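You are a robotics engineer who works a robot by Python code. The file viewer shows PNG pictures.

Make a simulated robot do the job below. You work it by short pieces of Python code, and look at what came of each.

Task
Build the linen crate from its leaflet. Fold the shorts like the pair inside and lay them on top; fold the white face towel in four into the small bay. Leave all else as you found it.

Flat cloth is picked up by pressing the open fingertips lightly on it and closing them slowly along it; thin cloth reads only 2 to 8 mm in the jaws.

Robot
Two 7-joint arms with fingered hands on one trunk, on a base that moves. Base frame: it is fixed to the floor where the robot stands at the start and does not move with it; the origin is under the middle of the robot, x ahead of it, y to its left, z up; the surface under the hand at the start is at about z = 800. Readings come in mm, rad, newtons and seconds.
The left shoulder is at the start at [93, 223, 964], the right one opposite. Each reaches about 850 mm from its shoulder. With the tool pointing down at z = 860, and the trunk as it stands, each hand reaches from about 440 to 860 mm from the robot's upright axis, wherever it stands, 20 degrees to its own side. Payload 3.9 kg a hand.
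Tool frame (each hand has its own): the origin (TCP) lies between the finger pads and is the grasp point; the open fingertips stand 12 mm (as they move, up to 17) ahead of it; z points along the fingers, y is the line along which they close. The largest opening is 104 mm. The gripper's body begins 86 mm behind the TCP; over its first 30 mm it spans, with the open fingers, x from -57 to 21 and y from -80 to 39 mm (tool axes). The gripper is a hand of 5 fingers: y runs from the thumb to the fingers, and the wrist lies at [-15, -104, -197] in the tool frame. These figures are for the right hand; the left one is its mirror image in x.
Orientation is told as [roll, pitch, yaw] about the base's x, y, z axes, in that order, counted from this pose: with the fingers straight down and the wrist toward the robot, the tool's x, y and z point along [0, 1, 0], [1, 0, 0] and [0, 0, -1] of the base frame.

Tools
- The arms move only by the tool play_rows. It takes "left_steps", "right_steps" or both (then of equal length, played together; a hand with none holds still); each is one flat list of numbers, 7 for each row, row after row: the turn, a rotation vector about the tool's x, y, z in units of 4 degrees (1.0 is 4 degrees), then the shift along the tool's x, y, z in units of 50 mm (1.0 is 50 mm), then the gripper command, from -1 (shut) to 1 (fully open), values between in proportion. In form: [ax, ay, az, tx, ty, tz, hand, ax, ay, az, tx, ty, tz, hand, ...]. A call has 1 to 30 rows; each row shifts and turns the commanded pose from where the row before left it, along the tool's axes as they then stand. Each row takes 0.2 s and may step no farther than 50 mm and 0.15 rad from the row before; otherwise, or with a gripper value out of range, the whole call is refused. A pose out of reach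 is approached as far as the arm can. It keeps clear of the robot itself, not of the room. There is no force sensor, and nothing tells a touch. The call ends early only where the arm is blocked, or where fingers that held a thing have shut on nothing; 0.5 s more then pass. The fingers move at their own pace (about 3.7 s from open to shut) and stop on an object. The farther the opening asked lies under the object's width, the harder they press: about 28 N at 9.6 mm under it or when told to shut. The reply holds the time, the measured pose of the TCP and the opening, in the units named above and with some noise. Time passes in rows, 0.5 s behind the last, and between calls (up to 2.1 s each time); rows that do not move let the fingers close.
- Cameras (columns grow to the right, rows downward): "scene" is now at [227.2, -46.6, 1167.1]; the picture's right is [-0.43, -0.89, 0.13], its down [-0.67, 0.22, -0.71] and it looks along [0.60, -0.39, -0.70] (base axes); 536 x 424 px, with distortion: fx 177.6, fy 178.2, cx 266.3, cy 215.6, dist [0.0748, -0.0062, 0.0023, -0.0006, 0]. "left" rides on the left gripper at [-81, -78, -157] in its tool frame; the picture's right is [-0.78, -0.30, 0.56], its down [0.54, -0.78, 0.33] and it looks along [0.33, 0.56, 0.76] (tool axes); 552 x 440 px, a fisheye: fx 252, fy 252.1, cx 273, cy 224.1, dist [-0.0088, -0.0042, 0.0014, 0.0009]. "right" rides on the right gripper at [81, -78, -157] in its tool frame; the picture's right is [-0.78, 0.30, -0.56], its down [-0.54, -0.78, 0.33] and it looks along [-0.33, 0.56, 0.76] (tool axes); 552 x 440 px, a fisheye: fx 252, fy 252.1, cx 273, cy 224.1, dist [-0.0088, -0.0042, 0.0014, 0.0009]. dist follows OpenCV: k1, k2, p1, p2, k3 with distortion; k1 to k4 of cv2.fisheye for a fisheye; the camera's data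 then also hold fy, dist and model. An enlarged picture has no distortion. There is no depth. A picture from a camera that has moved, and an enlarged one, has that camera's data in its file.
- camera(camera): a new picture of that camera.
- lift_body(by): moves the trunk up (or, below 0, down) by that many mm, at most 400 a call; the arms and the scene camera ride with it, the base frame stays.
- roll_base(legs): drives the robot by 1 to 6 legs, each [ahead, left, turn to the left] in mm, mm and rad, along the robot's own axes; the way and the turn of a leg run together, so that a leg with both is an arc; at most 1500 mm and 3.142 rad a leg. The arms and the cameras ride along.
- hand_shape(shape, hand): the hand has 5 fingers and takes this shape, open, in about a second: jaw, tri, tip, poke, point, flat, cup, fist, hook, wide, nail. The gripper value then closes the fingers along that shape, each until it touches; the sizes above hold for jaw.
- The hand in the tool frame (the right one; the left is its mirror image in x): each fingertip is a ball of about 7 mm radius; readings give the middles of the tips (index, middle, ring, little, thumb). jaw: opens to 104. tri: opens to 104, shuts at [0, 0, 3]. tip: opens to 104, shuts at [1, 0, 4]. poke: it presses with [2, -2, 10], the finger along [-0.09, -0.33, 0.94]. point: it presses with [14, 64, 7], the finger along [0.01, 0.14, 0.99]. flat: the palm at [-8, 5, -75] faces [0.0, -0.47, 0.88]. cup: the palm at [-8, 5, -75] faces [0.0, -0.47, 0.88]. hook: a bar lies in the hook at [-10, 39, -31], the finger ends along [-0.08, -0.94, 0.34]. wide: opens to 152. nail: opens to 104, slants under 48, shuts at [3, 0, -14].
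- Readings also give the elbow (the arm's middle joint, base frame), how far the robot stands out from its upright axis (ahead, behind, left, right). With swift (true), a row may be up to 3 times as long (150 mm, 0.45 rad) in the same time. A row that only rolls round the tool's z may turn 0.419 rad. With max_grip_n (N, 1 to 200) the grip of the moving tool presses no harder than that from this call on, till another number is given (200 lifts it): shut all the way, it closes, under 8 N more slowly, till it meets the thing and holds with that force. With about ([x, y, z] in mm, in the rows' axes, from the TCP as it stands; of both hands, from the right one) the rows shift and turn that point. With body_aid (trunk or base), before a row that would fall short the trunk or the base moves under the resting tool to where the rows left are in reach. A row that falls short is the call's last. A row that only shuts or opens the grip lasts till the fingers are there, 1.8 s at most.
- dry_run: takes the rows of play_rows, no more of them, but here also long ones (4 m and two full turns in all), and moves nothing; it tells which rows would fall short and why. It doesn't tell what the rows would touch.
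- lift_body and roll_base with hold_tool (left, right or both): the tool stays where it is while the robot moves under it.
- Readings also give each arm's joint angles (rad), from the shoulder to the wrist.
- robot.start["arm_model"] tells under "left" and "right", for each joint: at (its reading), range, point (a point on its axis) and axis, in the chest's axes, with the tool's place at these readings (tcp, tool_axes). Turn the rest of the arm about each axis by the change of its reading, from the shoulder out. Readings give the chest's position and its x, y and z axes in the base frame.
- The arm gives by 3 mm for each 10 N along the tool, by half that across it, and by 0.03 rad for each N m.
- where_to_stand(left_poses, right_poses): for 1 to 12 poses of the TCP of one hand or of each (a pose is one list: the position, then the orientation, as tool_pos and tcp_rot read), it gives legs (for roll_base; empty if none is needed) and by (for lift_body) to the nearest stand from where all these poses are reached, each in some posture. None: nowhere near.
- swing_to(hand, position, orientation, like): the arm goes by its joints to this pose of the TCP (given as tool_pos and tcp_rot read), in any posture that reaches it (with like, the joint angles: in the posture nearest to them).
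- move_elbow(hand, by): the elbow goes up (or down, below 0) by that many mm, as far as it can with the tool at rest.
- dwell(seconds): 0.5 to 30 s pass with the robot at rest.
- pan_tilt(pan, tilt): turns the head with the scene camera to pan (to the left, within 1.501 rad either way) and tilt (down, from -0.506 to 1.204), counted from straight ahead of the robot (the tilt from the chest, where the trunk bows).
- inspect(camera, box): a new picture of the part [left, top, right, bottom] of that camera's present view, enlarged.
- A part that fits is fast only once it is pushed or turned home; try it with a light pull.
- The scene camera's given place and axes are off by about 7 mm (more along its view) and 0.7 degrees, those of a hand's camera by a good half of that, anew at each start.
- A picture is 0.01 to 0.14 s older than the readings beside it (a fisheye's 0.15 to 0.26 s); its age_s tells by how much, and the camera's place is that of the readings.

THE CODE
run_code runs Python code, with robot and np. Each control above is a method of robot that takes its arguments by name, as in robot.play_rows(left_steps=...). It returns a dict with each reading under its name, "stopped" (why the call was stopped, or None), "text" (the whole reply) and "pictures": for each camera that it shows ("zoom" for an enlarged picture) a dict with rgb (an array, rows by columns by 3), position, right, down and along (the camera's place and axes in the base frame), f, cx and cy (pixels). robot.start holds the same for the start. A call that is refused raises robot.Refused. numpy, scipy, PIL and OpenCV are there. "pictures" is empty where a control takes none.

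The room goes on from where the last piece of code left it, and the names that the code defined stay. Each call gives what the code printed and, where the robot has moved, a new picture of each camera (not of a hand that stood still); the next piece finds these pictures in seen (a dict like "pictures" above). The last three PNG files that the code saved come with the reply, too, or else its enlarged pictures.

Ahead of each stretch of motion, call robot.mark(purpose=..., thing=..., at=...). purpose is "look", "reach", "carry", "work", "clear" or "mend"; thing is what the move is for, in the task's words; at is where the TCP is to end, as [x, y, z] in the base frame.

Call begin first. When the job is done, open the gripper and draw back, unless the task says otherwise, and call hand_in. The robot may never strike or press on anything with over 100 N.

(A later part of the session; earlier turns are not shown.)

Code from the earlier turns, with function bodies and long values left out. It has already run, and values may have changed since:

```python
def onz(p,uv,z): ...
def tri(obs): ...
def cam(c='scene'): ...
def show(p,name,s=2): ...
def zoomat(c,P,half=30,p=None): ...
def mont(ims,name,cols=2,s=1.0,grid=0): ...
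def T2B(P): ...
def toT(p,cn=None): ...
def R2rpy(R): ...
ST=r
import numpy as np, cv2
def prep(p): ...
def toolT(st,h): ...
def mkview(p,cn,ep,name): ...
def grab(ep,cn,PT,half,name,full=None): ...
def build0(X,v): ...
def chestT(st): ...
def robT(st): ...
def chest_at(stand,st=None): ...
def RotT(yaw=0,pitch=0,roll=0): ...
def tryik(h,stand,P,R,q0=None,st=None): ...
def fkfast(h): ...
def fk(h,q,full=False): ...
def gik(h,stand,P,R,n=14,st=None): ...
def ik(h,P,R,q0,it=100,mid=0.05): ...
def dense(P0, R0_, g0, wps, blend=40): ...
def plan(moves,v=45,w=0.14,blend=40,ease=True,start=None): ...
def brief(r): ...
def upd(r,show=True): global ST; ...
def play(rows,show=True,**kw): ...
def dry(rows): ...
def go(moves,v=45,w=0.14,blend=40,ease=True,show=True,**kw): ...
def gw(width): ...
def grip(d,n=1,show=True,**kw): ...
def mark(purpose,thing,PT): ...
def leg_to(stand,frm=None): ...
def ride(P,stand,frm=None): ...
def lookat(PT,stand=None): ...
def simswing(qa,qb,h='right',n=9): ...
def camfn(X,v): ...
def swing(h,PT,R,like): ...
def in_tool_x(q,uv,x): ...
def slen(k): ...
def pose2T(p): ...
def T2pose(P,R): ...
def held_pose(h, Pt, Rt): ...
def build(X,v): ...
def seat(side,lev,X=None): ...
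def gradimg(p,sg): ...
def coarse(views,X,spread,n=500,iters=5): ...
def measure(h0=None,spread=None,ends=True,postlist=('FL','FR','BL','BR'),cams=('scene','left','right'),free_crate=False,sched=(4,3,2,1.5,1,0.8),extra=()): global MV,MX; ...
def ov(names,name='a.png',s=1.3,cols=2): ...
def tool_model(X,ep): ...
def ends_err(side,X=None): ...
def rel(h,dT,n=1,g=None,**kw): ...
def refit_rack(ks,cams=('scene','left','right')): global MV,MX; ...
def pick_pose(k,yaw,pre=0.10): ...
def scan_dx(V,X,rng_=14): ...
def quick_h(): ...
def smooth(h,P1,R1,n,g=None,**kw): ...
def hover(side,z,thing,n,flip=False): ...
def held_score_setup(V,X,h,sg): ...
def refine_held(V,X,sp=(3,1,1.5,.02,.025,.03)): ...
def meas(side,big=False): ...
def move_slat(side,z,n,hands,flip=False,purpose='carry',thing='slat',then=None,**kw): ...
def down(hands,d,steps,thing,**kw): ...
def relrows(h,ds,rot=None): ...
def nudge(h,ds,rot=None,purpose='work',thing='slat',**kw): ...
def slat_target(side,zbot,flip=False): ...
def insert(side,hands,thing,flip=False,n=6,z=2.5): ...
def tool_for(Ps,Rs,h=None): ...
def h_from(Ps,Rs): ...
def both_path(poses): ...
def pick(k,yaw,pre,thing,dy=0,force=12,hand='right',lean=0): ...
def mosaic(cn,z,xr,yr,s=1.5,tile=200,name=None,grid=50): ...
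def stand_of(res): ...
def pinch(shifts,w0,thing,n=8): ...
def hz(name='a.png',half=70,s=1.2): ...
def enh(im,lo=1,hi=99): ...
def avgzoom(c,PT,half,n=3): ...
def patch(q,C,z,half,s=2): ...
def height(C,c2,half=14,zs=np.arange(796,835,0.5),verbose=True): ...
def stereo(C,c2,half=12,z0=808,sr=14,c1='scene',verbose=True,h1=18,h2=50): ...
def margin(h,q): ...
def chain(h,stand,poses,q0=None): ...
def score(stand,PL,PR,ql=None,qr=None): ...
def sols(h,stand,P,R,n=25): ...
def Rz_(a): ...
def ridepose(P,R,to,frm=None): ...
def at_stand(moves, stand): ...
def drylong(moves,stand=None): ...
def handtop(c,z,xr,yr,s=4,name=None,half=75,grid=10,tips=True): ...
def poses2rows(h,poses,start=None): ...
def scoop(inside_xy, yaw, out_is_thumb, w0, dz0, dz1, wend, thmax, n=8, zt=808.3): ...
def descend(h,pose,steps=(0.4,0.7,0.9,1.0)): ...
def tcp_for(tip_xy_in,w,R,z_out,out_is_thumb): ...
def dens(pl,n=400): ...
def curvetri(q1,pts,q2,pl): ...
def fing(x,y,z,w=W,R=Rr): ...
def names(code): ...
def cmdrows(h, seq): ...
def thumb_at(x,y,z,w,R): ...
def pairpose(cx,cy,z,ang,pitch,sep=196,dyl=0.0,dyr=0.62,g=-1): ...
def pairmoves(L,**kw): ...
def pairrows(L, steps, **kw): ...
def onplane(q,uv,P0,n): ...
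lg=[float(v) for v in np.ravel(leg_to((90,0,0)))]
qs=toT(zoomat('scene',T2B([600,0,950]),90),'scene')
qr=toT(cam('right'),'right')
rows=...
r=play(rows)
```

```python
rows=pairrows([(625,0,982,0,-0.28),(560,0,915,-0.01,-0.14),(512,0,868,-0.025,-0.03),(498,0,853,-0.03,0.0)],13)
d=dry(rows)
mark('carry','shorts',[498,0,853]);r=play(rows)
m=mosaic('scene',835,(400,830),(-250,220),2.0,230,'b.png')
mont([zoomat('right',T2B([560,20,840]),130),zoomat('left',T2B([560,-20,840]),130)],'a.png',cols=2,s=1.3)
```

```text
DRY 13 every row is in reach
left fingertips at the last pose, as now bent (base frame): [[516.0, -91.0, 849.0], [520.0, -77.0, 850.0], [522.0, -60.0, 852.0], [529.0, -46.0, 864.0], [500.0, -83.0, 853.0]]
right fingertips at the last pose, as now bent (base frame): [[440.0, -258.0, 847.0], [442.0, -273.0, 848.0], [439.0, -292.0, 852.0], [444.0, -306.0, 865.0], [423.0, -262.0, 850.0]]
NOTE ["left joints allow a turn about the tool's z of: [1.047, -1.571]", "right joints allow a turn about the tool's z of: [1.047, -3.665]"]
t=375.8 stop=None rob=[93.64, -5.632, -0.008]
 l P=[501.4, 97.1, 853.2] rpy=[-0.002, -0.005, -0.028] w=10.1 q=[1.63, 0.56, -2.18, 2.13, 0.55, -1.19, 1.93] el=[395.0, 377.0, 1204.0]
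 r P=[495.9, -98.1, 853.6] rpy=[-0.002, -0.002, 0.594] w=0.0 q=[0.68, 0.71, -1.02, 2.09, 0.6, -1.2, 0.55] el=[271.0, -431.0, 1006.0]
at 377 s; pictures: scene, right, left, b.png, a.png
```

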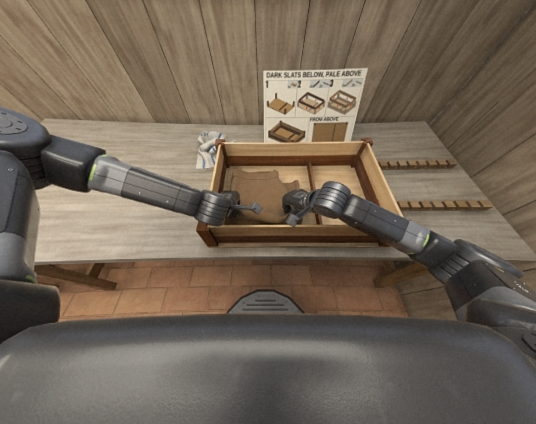

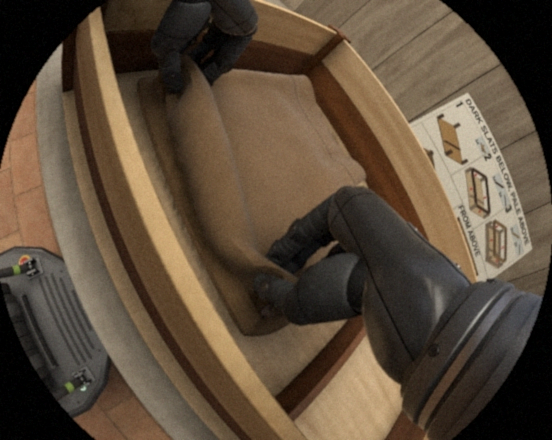

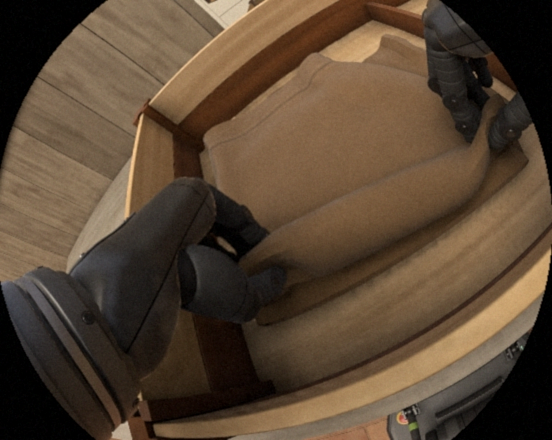

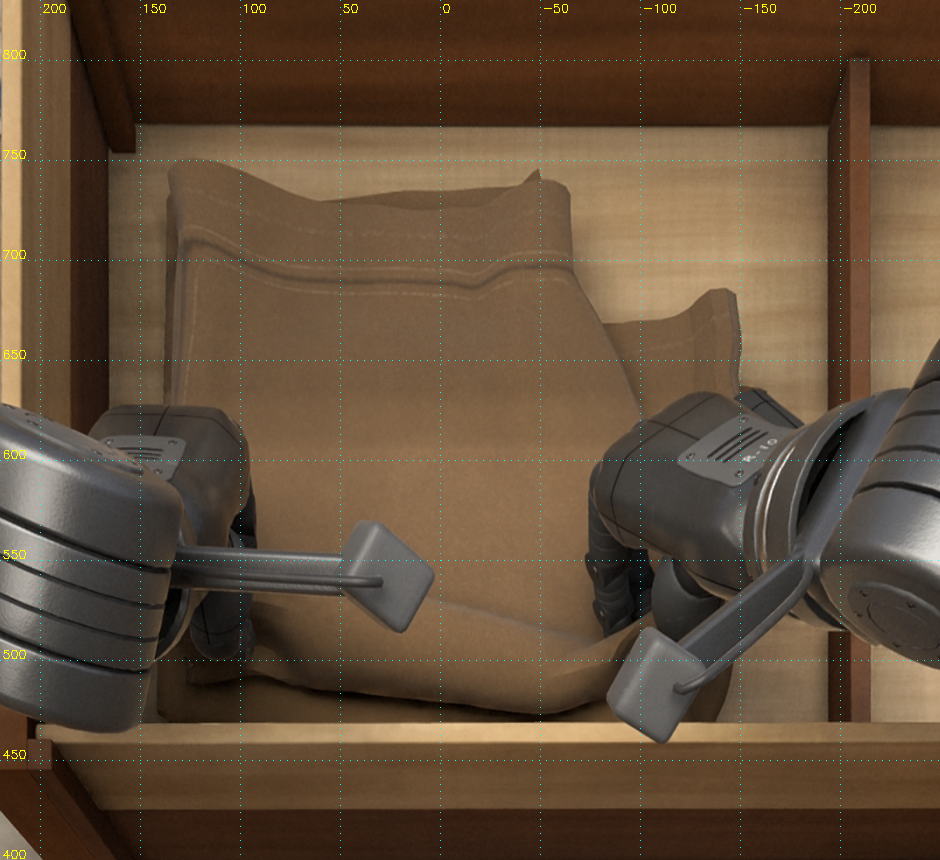

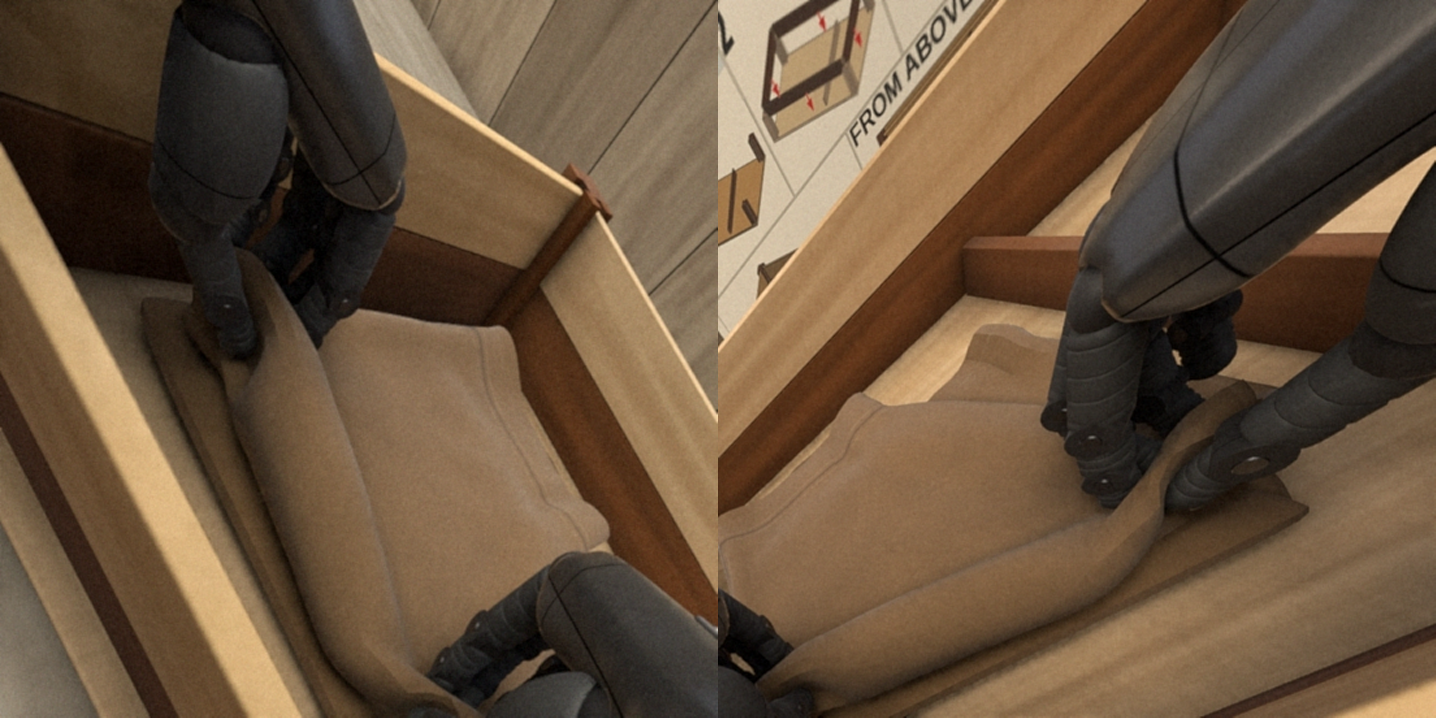

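```python
rows={}
for h in('left','right'):
    P,R=toolT(ST,h)
    ps=[(P+[0,0,0.5*i],R,gw(12+5.5*i)) for i in range(1,8)]
    ps+=[(P+[0,0,10],R,gw(54)),(P+[2,0,28],R,gw(56)),(P+[8,0,60],R,gw(56)),(P+[16,0,100],R,gw(56)),(P+[22,0,132],R,gw(56)),(P+[25,0,147],R,gw(56))]
    rows[h]=poses2rows(h,ps)
mark('clear','shorts',toolT(ST,'right')[0]+[25,0,147]);r=play(rows)
mont([zoomat('right',T2B([560,0,840]),110),zoomat('left',T2B([560,0,840]),110)],'a.png',cols=2,s=1.3)
m=mosaic('scene',803,(720,1120),(60,420),2.4,200,'b.png')
```

```text
NOTE ["left joints allow a turn about the tool's z of: [4.014, -1.745]", "right joints allow a turn about the tool's z of: [2.269, -3.491]"]
t=383.0 stop=None rob=[93.546, -5.666, -0.008]
 l P=[526.5, 97.6, 999.9] rpy=[-0.002, -0.002, -0.029] w=55.0 q=[1.99, 0.63, -2.04, 2.18, 1.02, -1.2, 1.68] el=[366.0, 396.0, 1301.0]
 r P=[520.8, -98.7, 999.2] rpy=[-0.002, 0.0, 0.594] w=56.3 q=[1.0, 0.66, -0.88, 2.13, 0.93, -1.5, 0.56] el=[334.0, -419.0, 1065.0]
at 383 s; pictures: scene, right, left, a.png, b.png
```

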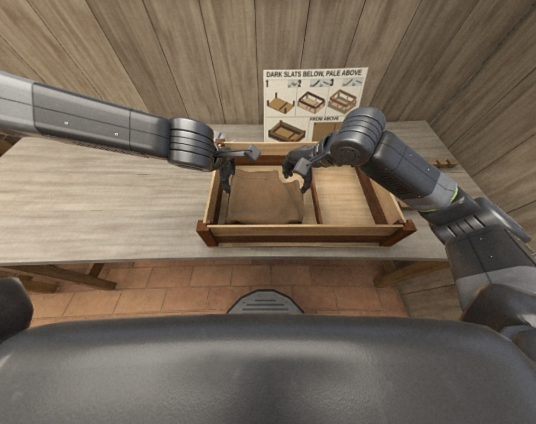

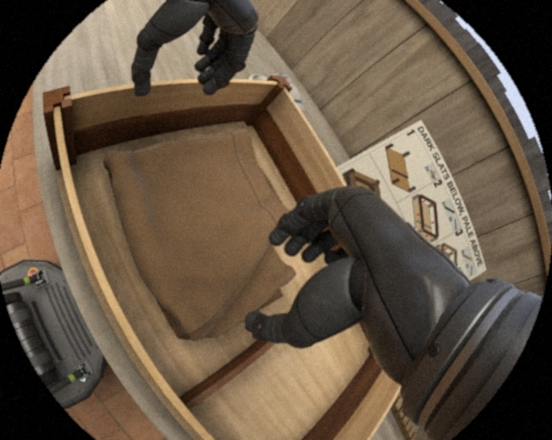

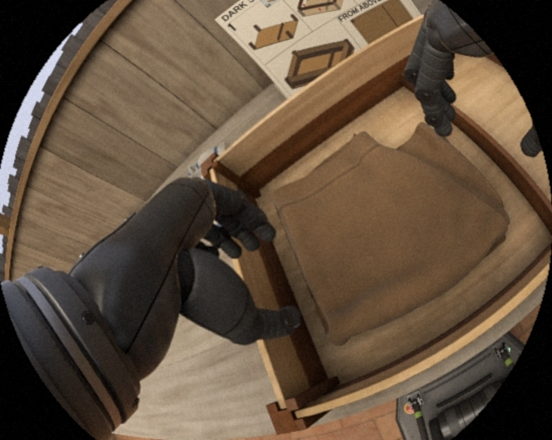

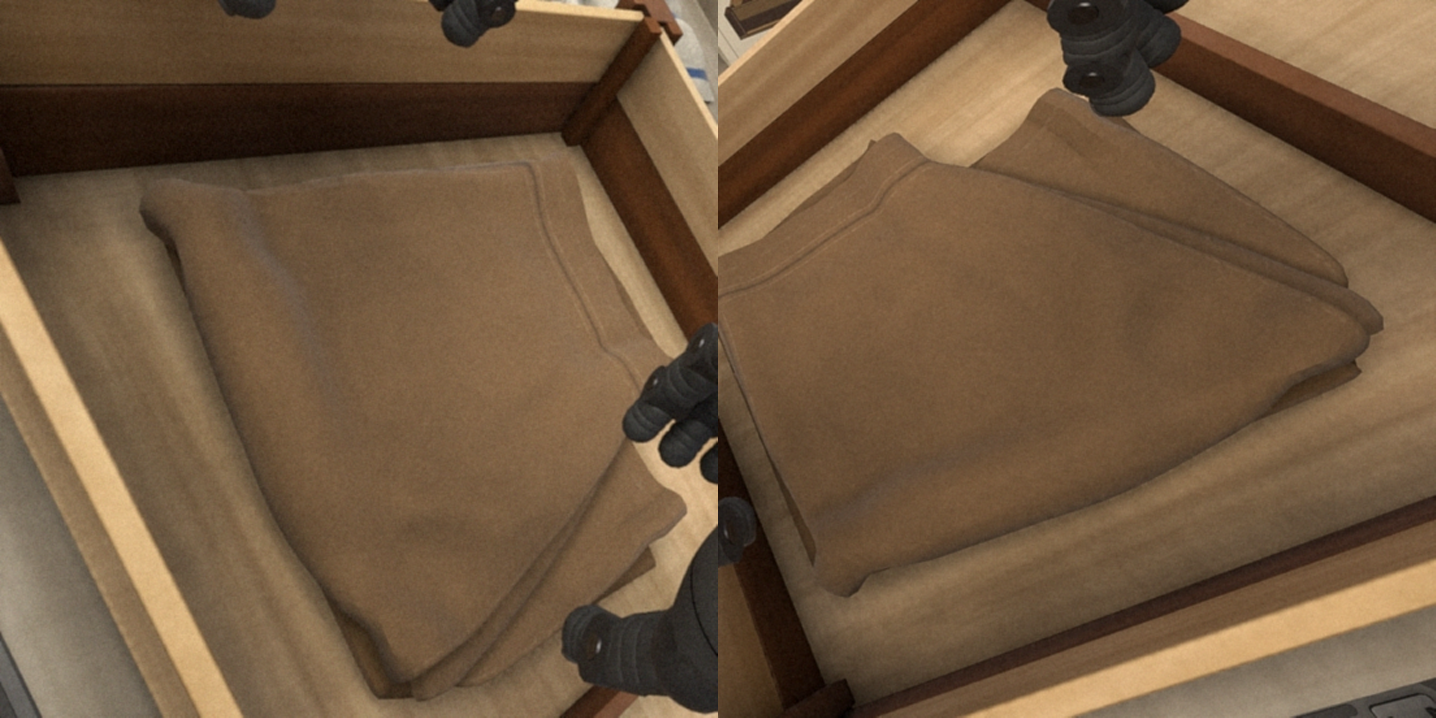

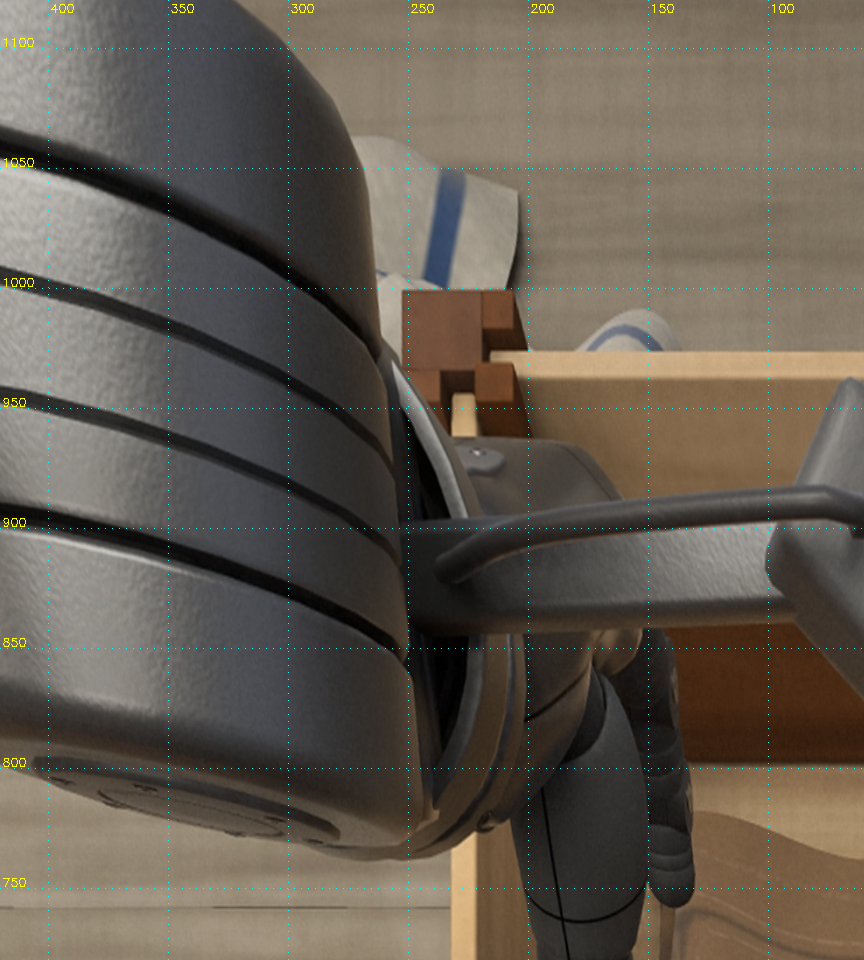

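```python
S_=(235,470,0)
mark('reach','white face towel',[770,330,900])
r=upd(robot.roll_base(legs=[[float(v) for v in np.ravel(leg_to(S_))]]),False);print(robT(ST))
mv={'left':[([740,400,930],RotT(-0.6,-0.25),gw(50))],'right':[([520,330,960],RotT(0.9,-0.2),gw(50))]}
rows,_=plan(mv,v=30);d=dry(rows)
if 'every row is in reach' in d['text']: r=play(rows)
m=mosaic('scene',805,(720,1120),(60,420),2.4,200,'b.png')
show(zoomat('left',T2B([900,240,810]),75),'a.png',1.8)
```

```text
[234.51 471.97   0.  ]
DRY 9 right hand would fall short: row 7, 8, 9 (row 7: joint 4 at its end (1 is at the shoulder); short by 13.0 mm and 0.017 rad; the last pose is in reach with the trunk moved by 50.0 mm; with body_aid the robot looks for a place from which the rows are in reach)
left fingertips at the last pose, as now bent (base frame): [[849.0, 88.0, 934.0], [863.0, 98.0, 934.0], [876.0, 109.0, 938.0], [888.0, 117.0, 950.0], [814.0, 148.0, 918.0]]
right fingertips at the last pose, as now bent (base frame): [[630.0, 154.0, 963.0], [639.0, 139.0, 963.0], [647.0, 126.0, 968.0], [655.0, 112.0, 980.0], [574.0, 112.0, 950.0]]
at 386 s; pictures: scene, right, left, b.png, a.png
```

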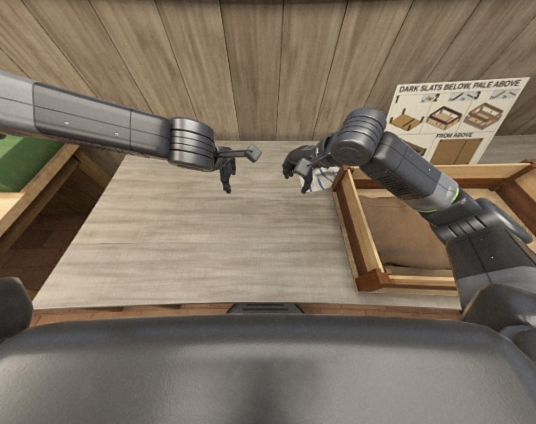

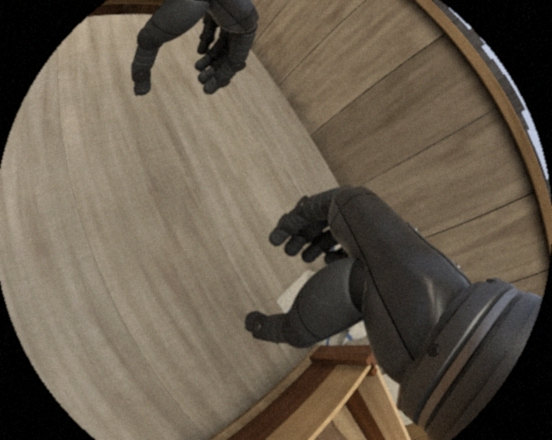

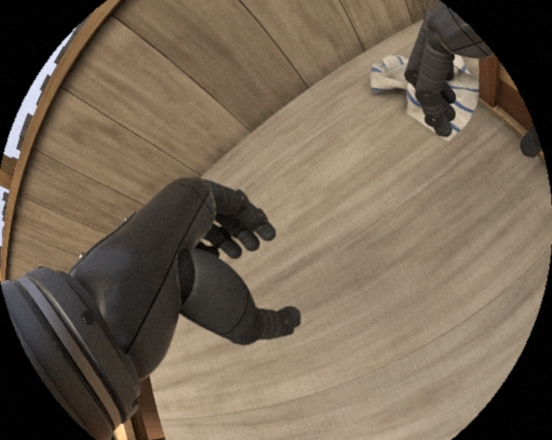

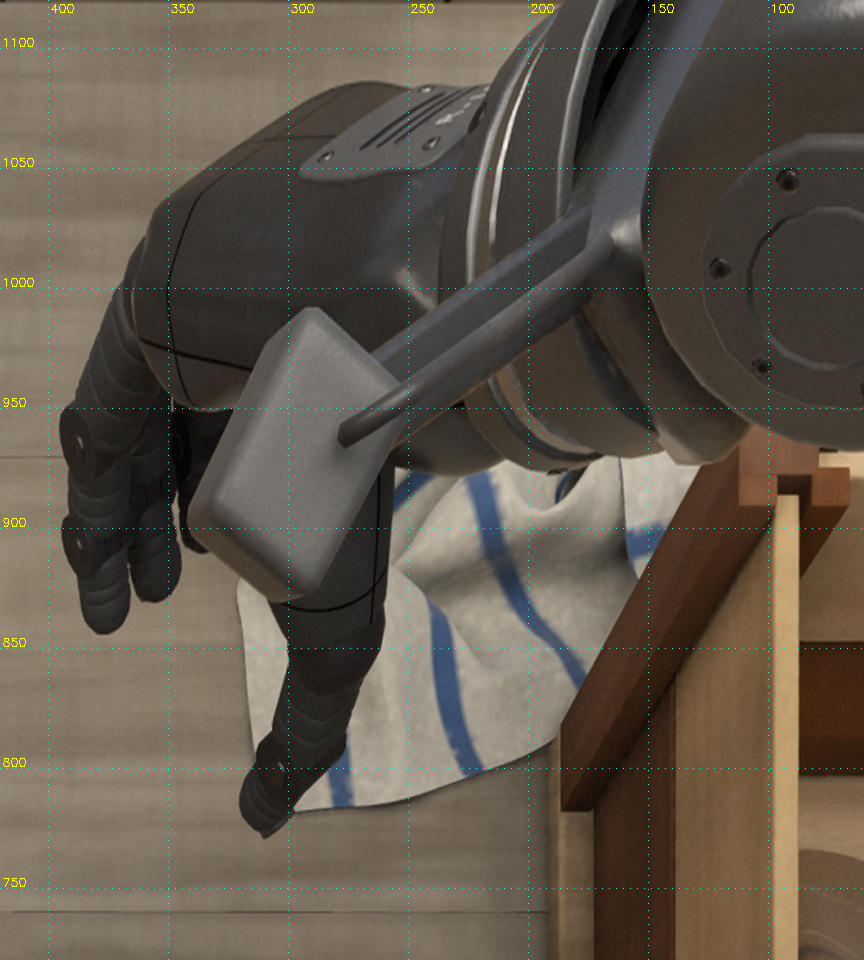

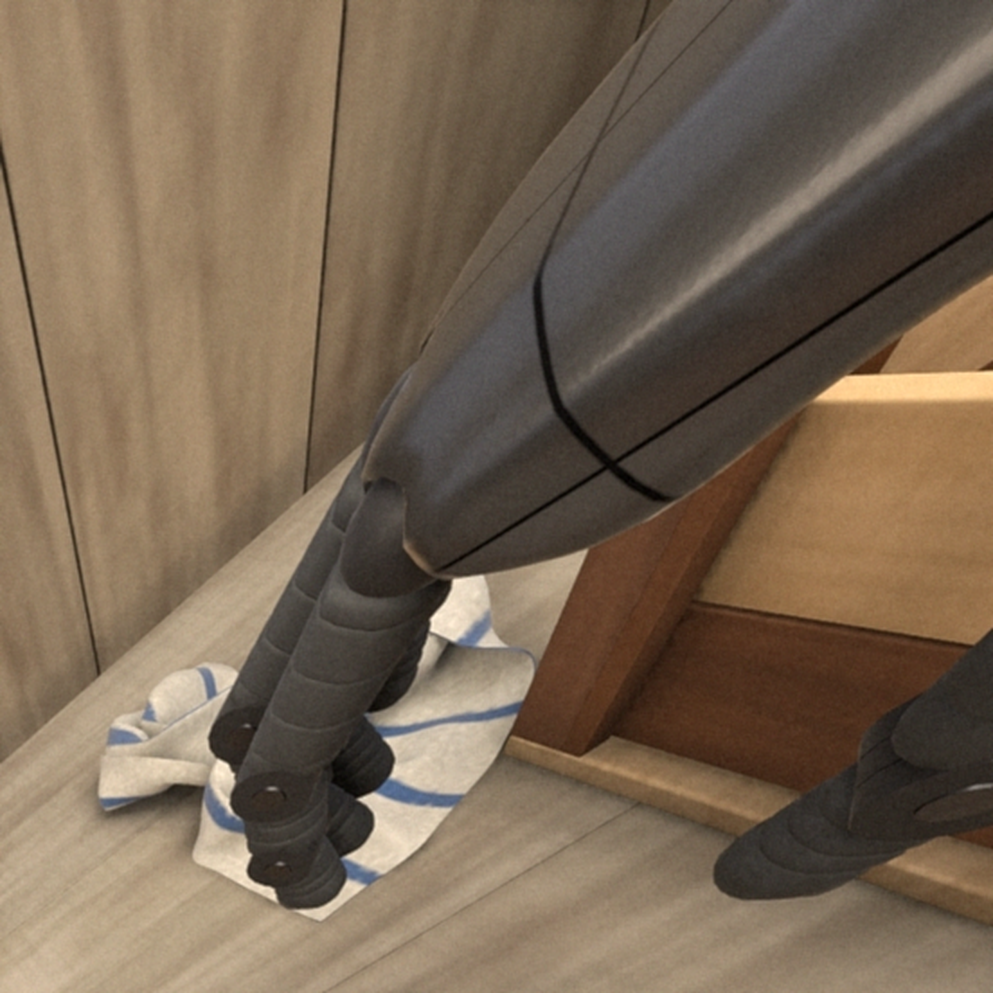

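```python
mv={'left':[([730,450,930],RotT(-0.5,-0.2),gw(50))],'right':[([590,350,880],RotT(0.75,-0.1),gw(50))]}
rows,_=plan(mv,v=28);d=dry(rows)
if 'every row is in reach' in d['text']: r=play(rows)
m=mosaic('scene',808,(720,1120),(60,420),2.4,200,'b.png')
show(zoomat('left',T2B([900,240,810]),75),'a.png',1.8)
```

```text
DRY 8 every row is in reach
left fingertips at the last pose, as now bent (base frame): [[860.0, 140.0, 932.0], [873.0, 151.0, 932.0], [885.0, 163.0, 936.0], [897.0, 173.0, 949.0], [819.0, 197.0, 919.0]]
right fingertips at the last pose, as now bent (base frame): [[706.0, 144.0, 880.0], [712.0, 128.0, 880.0], [719.0, 114.0, 884.0], [726.0, 99.0, 896.0], [643.0, 111.0, 874.0]]
NOTE ["left joints allow a turn about the tool's z of: [3.84, -2.269]", "right joints allow a turn about the tool's z of: [1.222, -3.84]"]
t=388.2 stop=None rob=[234.632, 472.225, 0.002]
 l P=[730.6, 451.2, 929.4] rpy=[-0.002, -0.196, -0.5] w=50.0 q=[1.73, 0.38, -2.06, 1.84, 0.6, -0.8, 1.53] el=[555.0, 799.0, 1237.0]
 r P=[590.6, 350.4, 880.5] rpy=[-0.003, -0.101, 0.752] w=51.0 q=[0.56, 0.95, -0.94, 2.3, 0.7, -1.02, 0.43] el=[363.0, -8.0, 1035.0]
at 388 s; pictures: scene, right, left, b.png, a.png
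```

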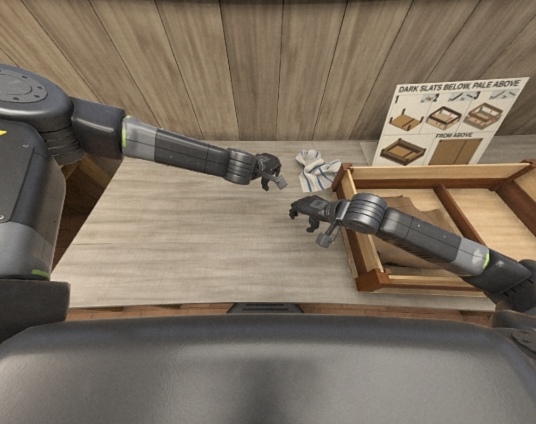

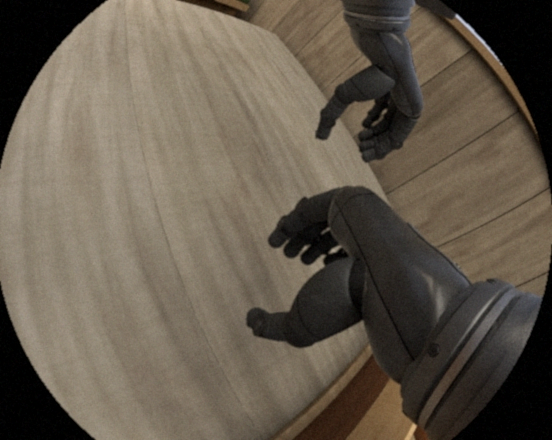

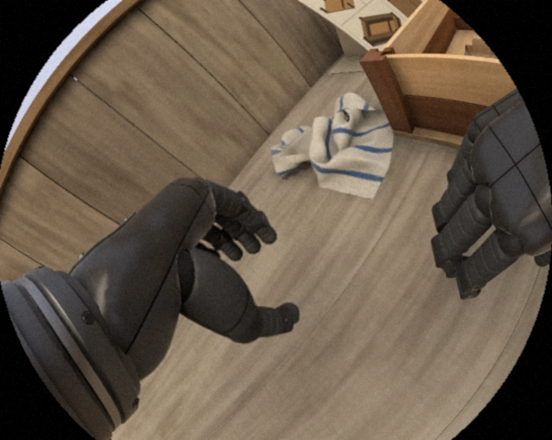

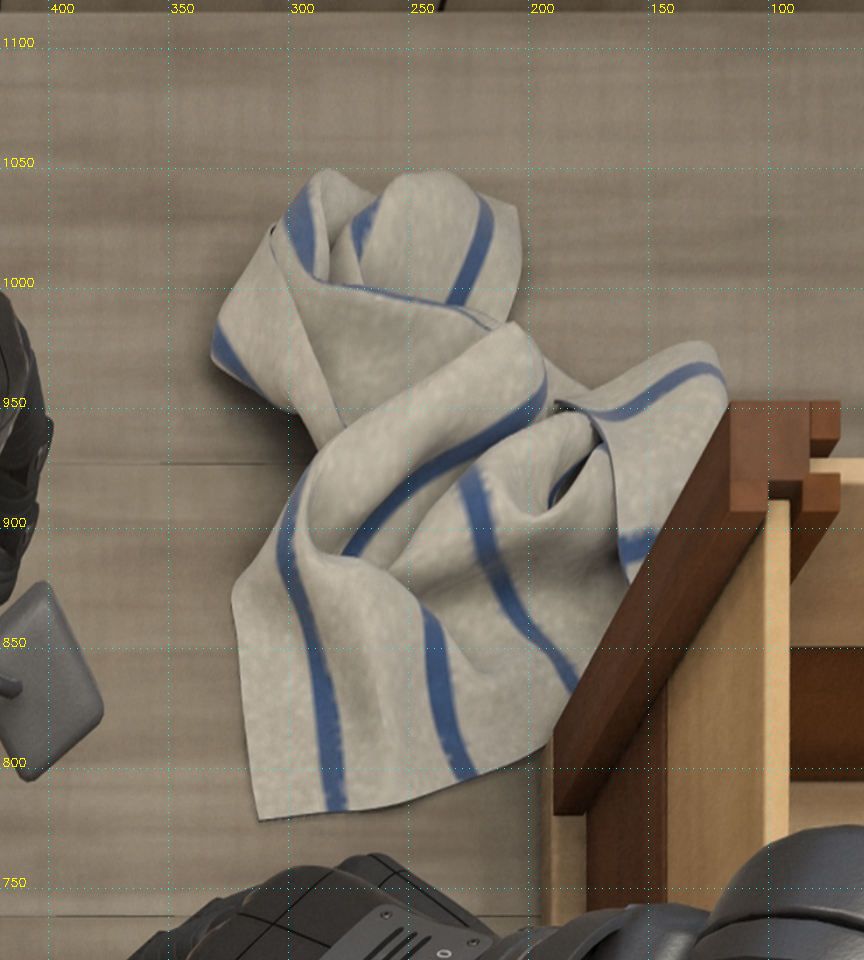

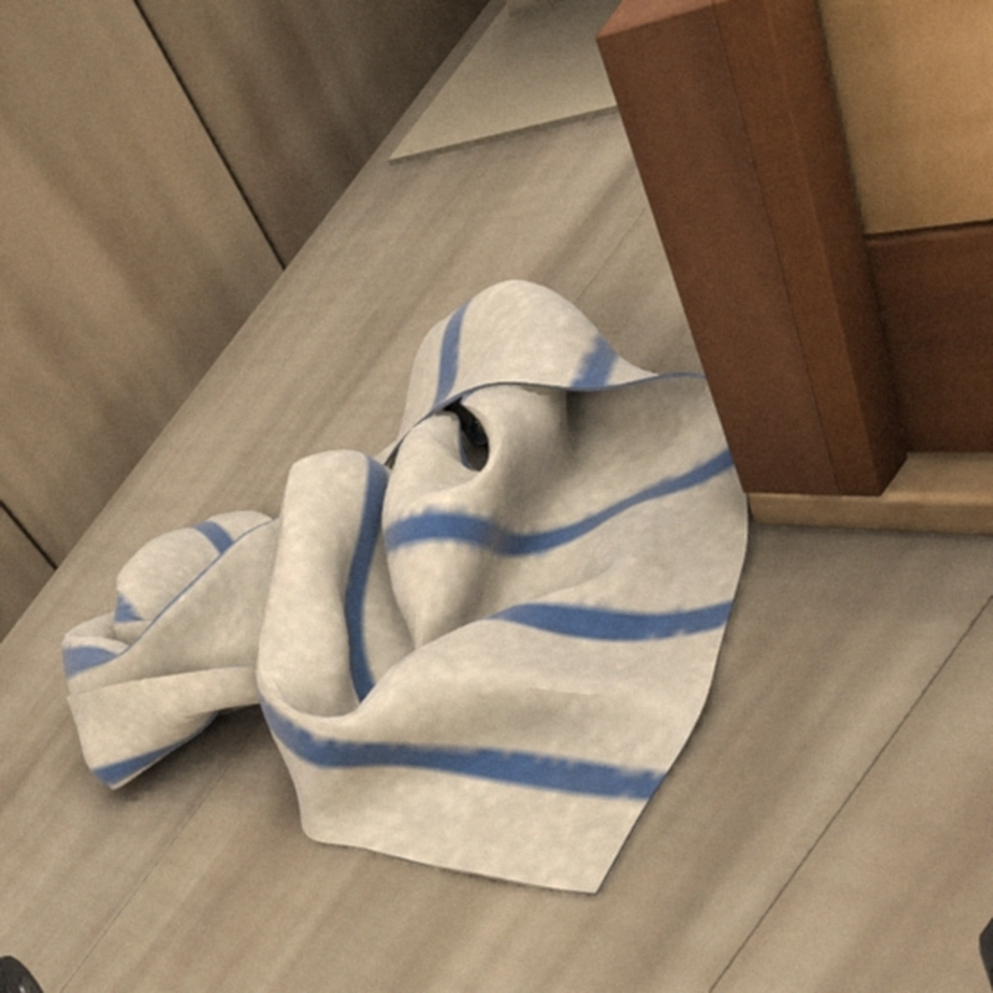

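```python
Rt=RotT(-0.6,-0.01);Pt=np.array([808.5,290,813.0])
mv={'left':[(Pt+[-15,20,50],Rt,gw(38)),(Pt+[0,0,14],Rt,gw(38)),(Pt,Rt,gw(38))]}
drylong(mv)
print(tryik('left',robT(ST),Pt,Rt)[:3])
```

```text
DRY ['every row is in reach']
(array([ 1.19, -0.32, -1.52,  0.52,  0.97, -0.71,  0.41]), np.float64(1.530555893832145e-13), np.float64(3.525055659575762e-16))
at 388 s; pictures: scene
```

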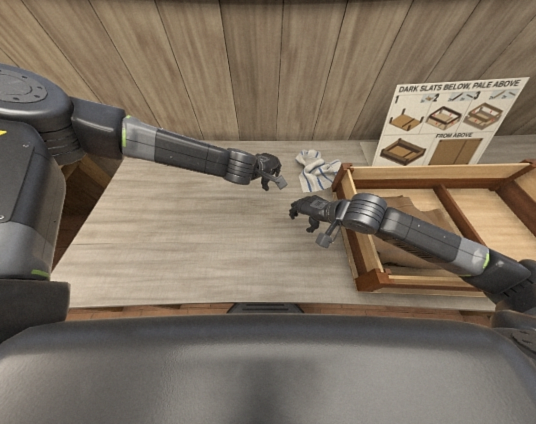

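```python
mark('reach','white face towel',Pt)
r=go({'left':[(Pt+[-12,20,60],Rt,gw(38)),(Pt+[0,0,24],Rt,gw(38))]},v=28,blend=25)
a=handtop('left',804,(750,880),(230,360),s=5,name='a.png')
```

```text
NOTE ["left joints allow a turn about the tool's z of: [0.175, -0.524]"]
t=390.8 stop=None rob=[234.632, 472.225, 0.002]
 l P=[809.2, 290.1, 837.1] rpy=[0.0, -0.016, -0.596] w=37.2 q=[1.3, -0.26, -1.7, 0.68, 1.09, -0.72, 0.56] el=[544.0, 593.0, 1112.0]
 r P=[590.6, 350.5, 880.3] rpy=[-0.002, -0.101, 0.752] w=51.0 q=[0.56, 0.94, -0.94, 2.3, 0.69, -1.03, 0.44] el=[364.0, -6.0, 1034.0]
at 391 s; pictures: scene, left, a.png
```

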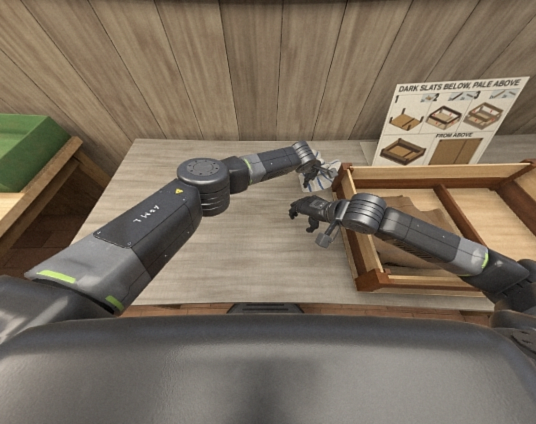

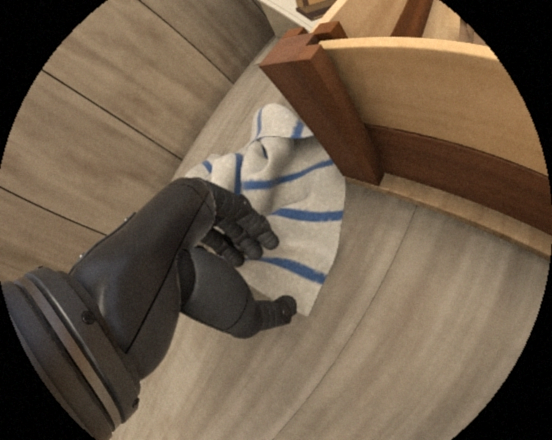

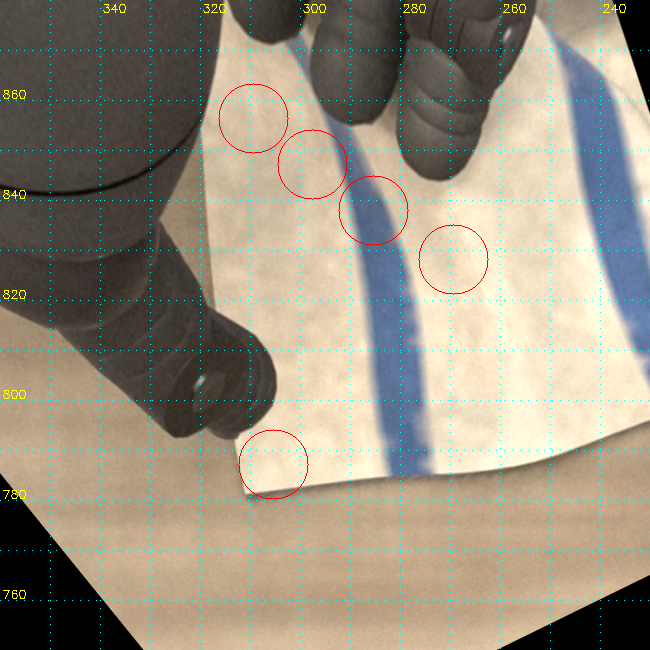

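```python
def presspinch(h,P,R,w0,n=9,dz=(0.55,0.85,1.0)):
    P0,_=toolT(ST,h);P=np.array(P,float)
    ps=[(P0+(P-P0)*s,R,gw(w0)) for s in dz]+[(P,R,gw(w0))]
    ps+=[(P,R,gw(w0*(1-i/n)) if i<n else -1) for i in range(1,n+1)]+[(P,R,-1)]
    return poses2rows(h,ps)
mark('work','white face towel',Pt)
r=play({'left':presspinch('left',Pt+[1.5,-0.5,0],Rt,38)},False);print(r['stopped'],r['left_width'],r['left_fingertips'],toolT(r,'left')[0].round(1))
show(zoomat('left',T2B(Pt),60),'a.png',1.3)
```

```text
NOTE ["left joints allow a turn about the tool's z of: [0.175, -0.349]"]
None 0.0 [[-7.4, 4.6, 5.0], [9.1, 0.1, 3.9], [27.5, 0.1, 1.3], [43.0, 1.9, -11.6], [0.8, 0.2, 3.7]] [810.3 289.4 812.8]
at 397 s; pictures: scene, left, a.png
```

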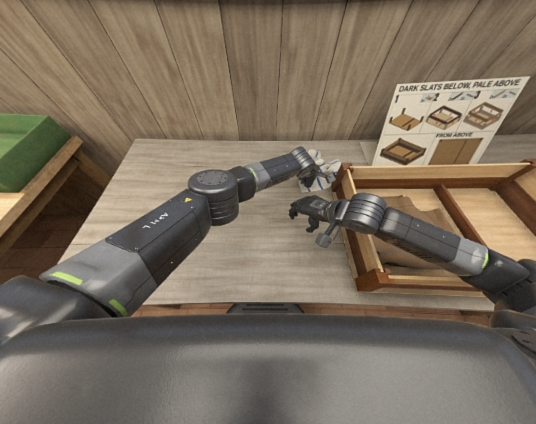

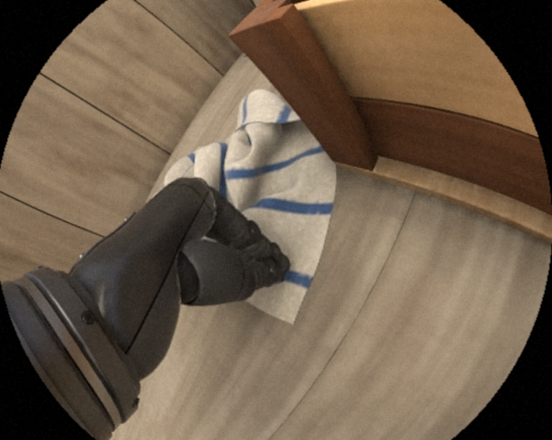

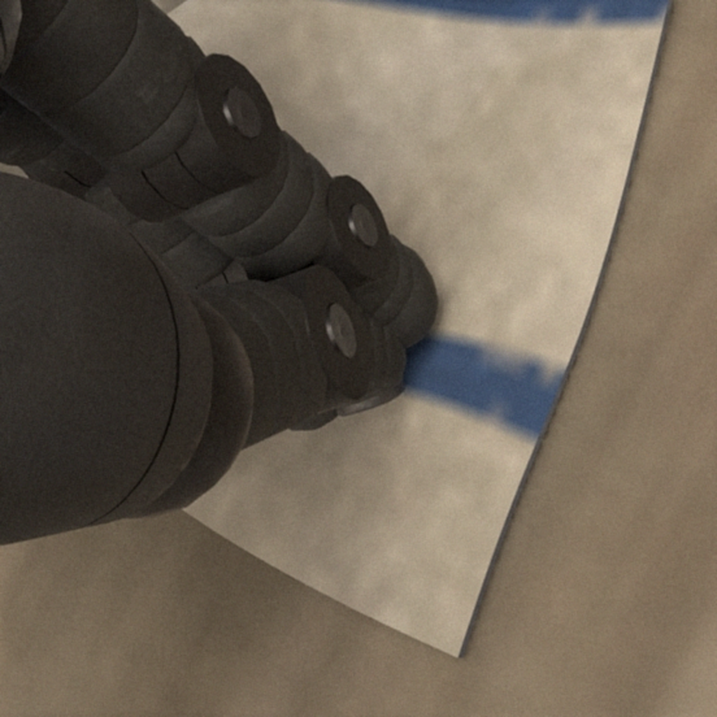

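```python
P1=np.array([808.5,290.5,816.0])
ps=[(P1,Rt,gw(6*i)) for i in range(1,8)]+[(P1+[0,0,-3],Rt,gw(42)),(P1+[0,0,-6],Rt,gw(42))]
mark('mend','white face towel',P1+[0,0,-6])
r=play({'left':poses2rows('left',ps)},False);zc_=810
print(zc_,toolT(r,'left')[0].round(1),r['left_width'],r['left_fingertips'],r['chest position'])
a=handtop('left',804,(750,880),(230,360),s=5,name='a.png')
```

```text
NOTE ["left joints allow a turn about the tool's z of: [0.175, -0.349]"]
810 [807.9 289.9 812.6] 42.0 [[-5.5, 28.5, 4.1], [10.7, 27.8, 4.1], [27.4, 27.8, 1.6], [41.3, 30.4, -11.9], [0.3, -29.7, 3.4]] [356.9, 368.3, 1203.6]
at 401 s; pictures: scene, left, a.png
```

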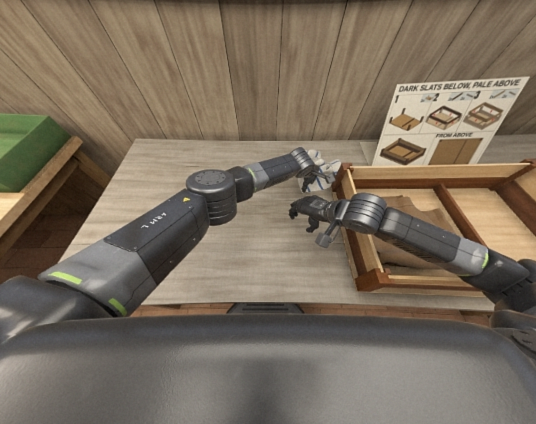

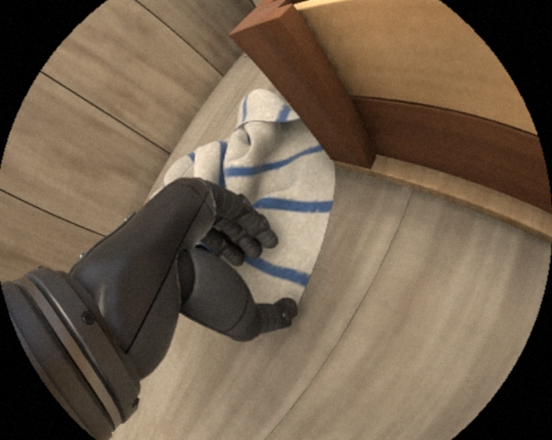

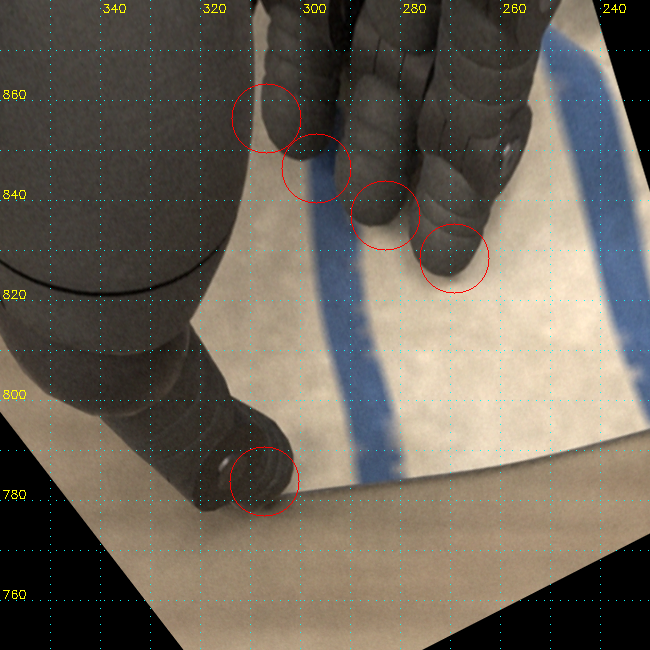

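```python
seq=[([0,0,0],[0,0,0],gw(42*(1-i/10)) if i<10 else -1) for i in range(1,11)]+[([0,0,0],[0,0,0],-1)]
mark('work','white face towel',P1+[0,0,-6])
r=play({'left':cmdrows('left',seq)},False);print(r['stopped'],r['left_width'],r['left_fingertips'],toolT(r,'left')[0].round(1))
show(zoomat('left',T2B(Pt),60),'a.png',1.3)
```

```text
NOTE ["left joints allow a turn about the tool's z of: [0.175, -0.349]", 'stopped in row 2 (left hand): the held thing left the tool; the commanded pose is now the measured one']
stopped in row 2 (left hand): the held thing left the tool; the commanded pose is now the measured one 35.5 [[-5.5, 28.5, 4.1], [10.7, 24.1, 4.8], [27.5, 23.6, 0.7], [41.3, 26.1, -12.1], [0.1, -25.4, 3.2]] [808.8 290.1 813. ]
at 403 s; pictures: scene, left, a.png
```

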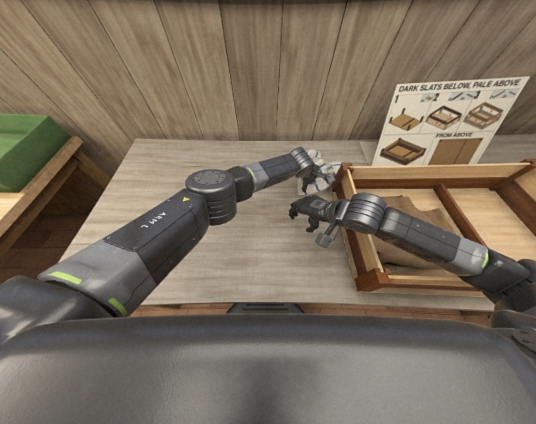

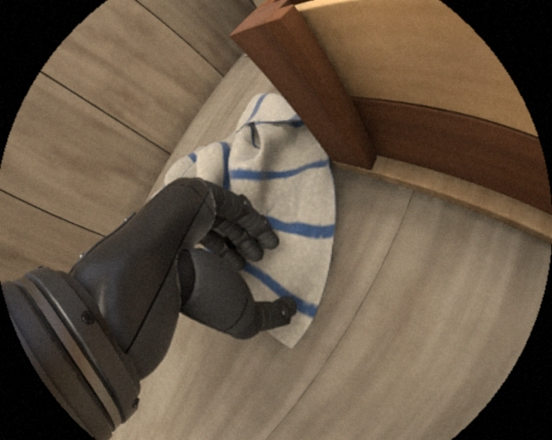

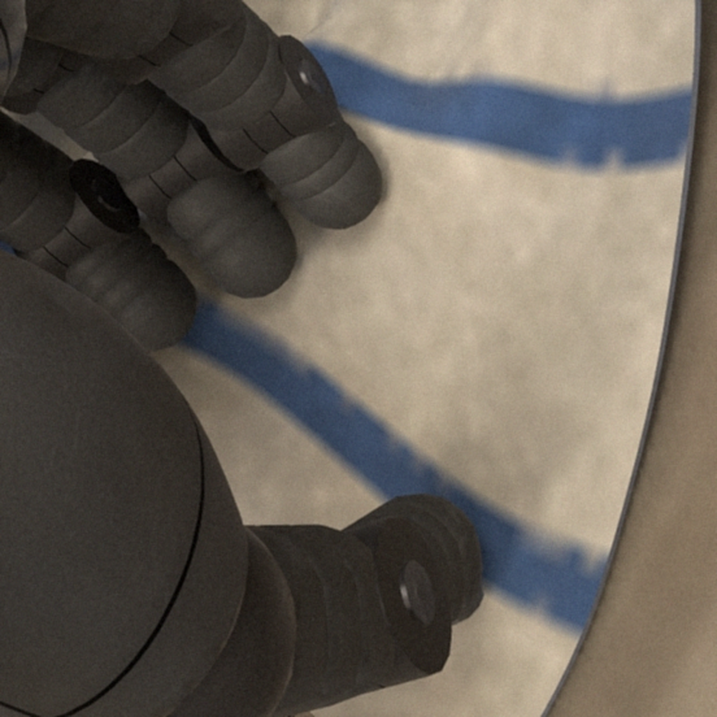

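```python
print(ST['text'])
a=handtop('left',804,(730,880),(230,380),s=5,name='a.png',half=90)
```

```text
time: 402.4
left_tool_pos: [859.2, -7.8, 813.0]
left_tcp_rot: [-0.002, -0.009, -0.958]
left_width: 35.5
left_shape: jaw
left_fingertips: [[-5.5, 28.5, 4.1], [10.7, 24.1, 4.8], [27.5, 23.6, 0.7], [41.3, 26.1, -12.1], [0.1, -25.4, 3.2]]
left_joint angles: [1.229, -0.291, -1.623, 0.576, 1.047, -0.695, 0.463]
left_elbow: [702.0, 361.0, 1093.0]
right_tool_pos: [675.3, 124.2, 880.0]
right_tcp_rot: [-0.002, -0.101, 0.398]
right_width: 51.0
right_shape: jaw
right_fingertips: [[6.0, 33.5, 3.4], [-10.4, 33.1, 4.2], [-26.5, 32.9, 1.3], [-42.2, 35.2, -12.3], [-0.4, -32.6, 3.2]]
right_joint angles: [0.564, 0.942, -0.935, 2.299, 0.693, -1.028, 0.435]
right_elbow: [339.0, -133.0, 1033.0]
left joints allow a turn about the tool's z of: [0.175, -0.349]
trunk travel left (down, up): [-318.0, 73.0]
robot x, y, heading: [383.6, 361.8, -0.352]
stands out: [640.0, 360.0, 290.0, 560.0]
chest position: [357.3, 367.9, 1203.5]
chest axes: [[0.9389, -0.3434, -0.0221], [0.3435, 0.9392, 0.002], [0.02, -0.0095, 0.9998]]
head pan, tilt: [0.0, 0.998]
stopped in row 2 (left hand): the held thing left the tool; the commanded pose is now the measured one
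at 403 s; pictures: a.png
```

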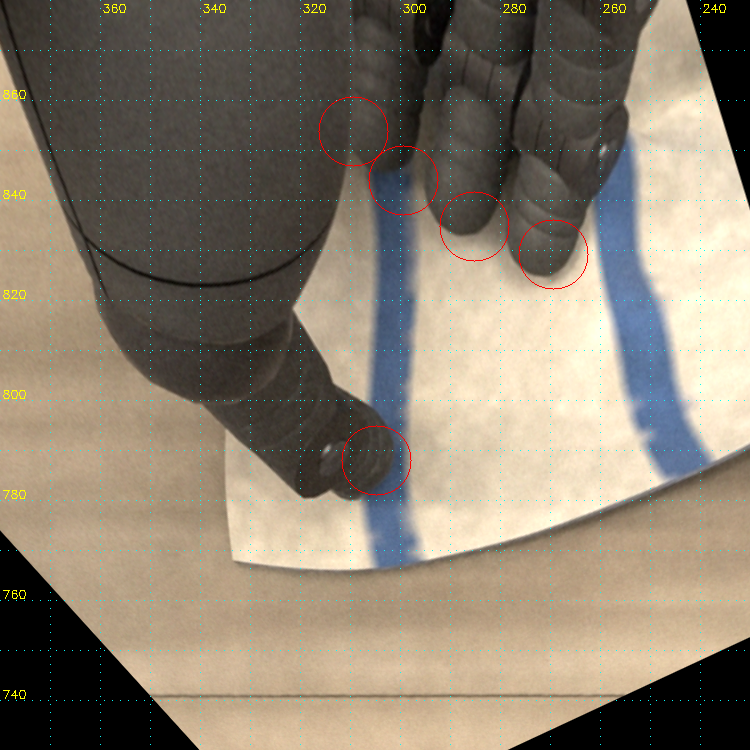

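```python
Rt=RotT(-0.72,-0.027);w0=40
Pt=np.array([777.5,323.5,0])+(w0+15)/2*np.array([np.cos(-0.72),np.sin(-0.72),0]);Pt[2]=811.4;print(Pt)
P,R=toolT(ST,'left')
ps=[(P+[0,0,7],R,gw(38)),((P+Pt)/2+[0,0,10],RotT(-0.66,-0.02),gw(w0)),(Pt+[0,0,8],Rt,gw(w0)),(Pt+[0,0,2],Rt,gw(w0)),(Pt,Rt,gw(w0))]
mark('mend','white face towel',Pt)
r=play({'left':poses2rows('left',ps)},False);print(r['stopped'],r['left_width'],r['left_fingertips'],toolT(r,'left')[0].round(1),R2rpy(toolT(r,'left')[1]).round(3))
a=handtop('left',804,(730,880),(230,380),s=5,name='a.png',half=90)
```

```text
[798.17 305.37 811.4 ]
NOTE ["left joints allow a turn about the tool's z of: [0.175, -0.698]"]
None 38.9 [[-5.8, 26.9, 4.3], [11.3, 27.2, 3.8], [28.0, 27.0, 0.9], [42.0, 30.0, -12.0], [-0.7, -28.3, 2.6]] [797.8 305.4 813.2] [-0.   -0.03 -0.72]
at 404 s; pictures: scene, left, a.png
```

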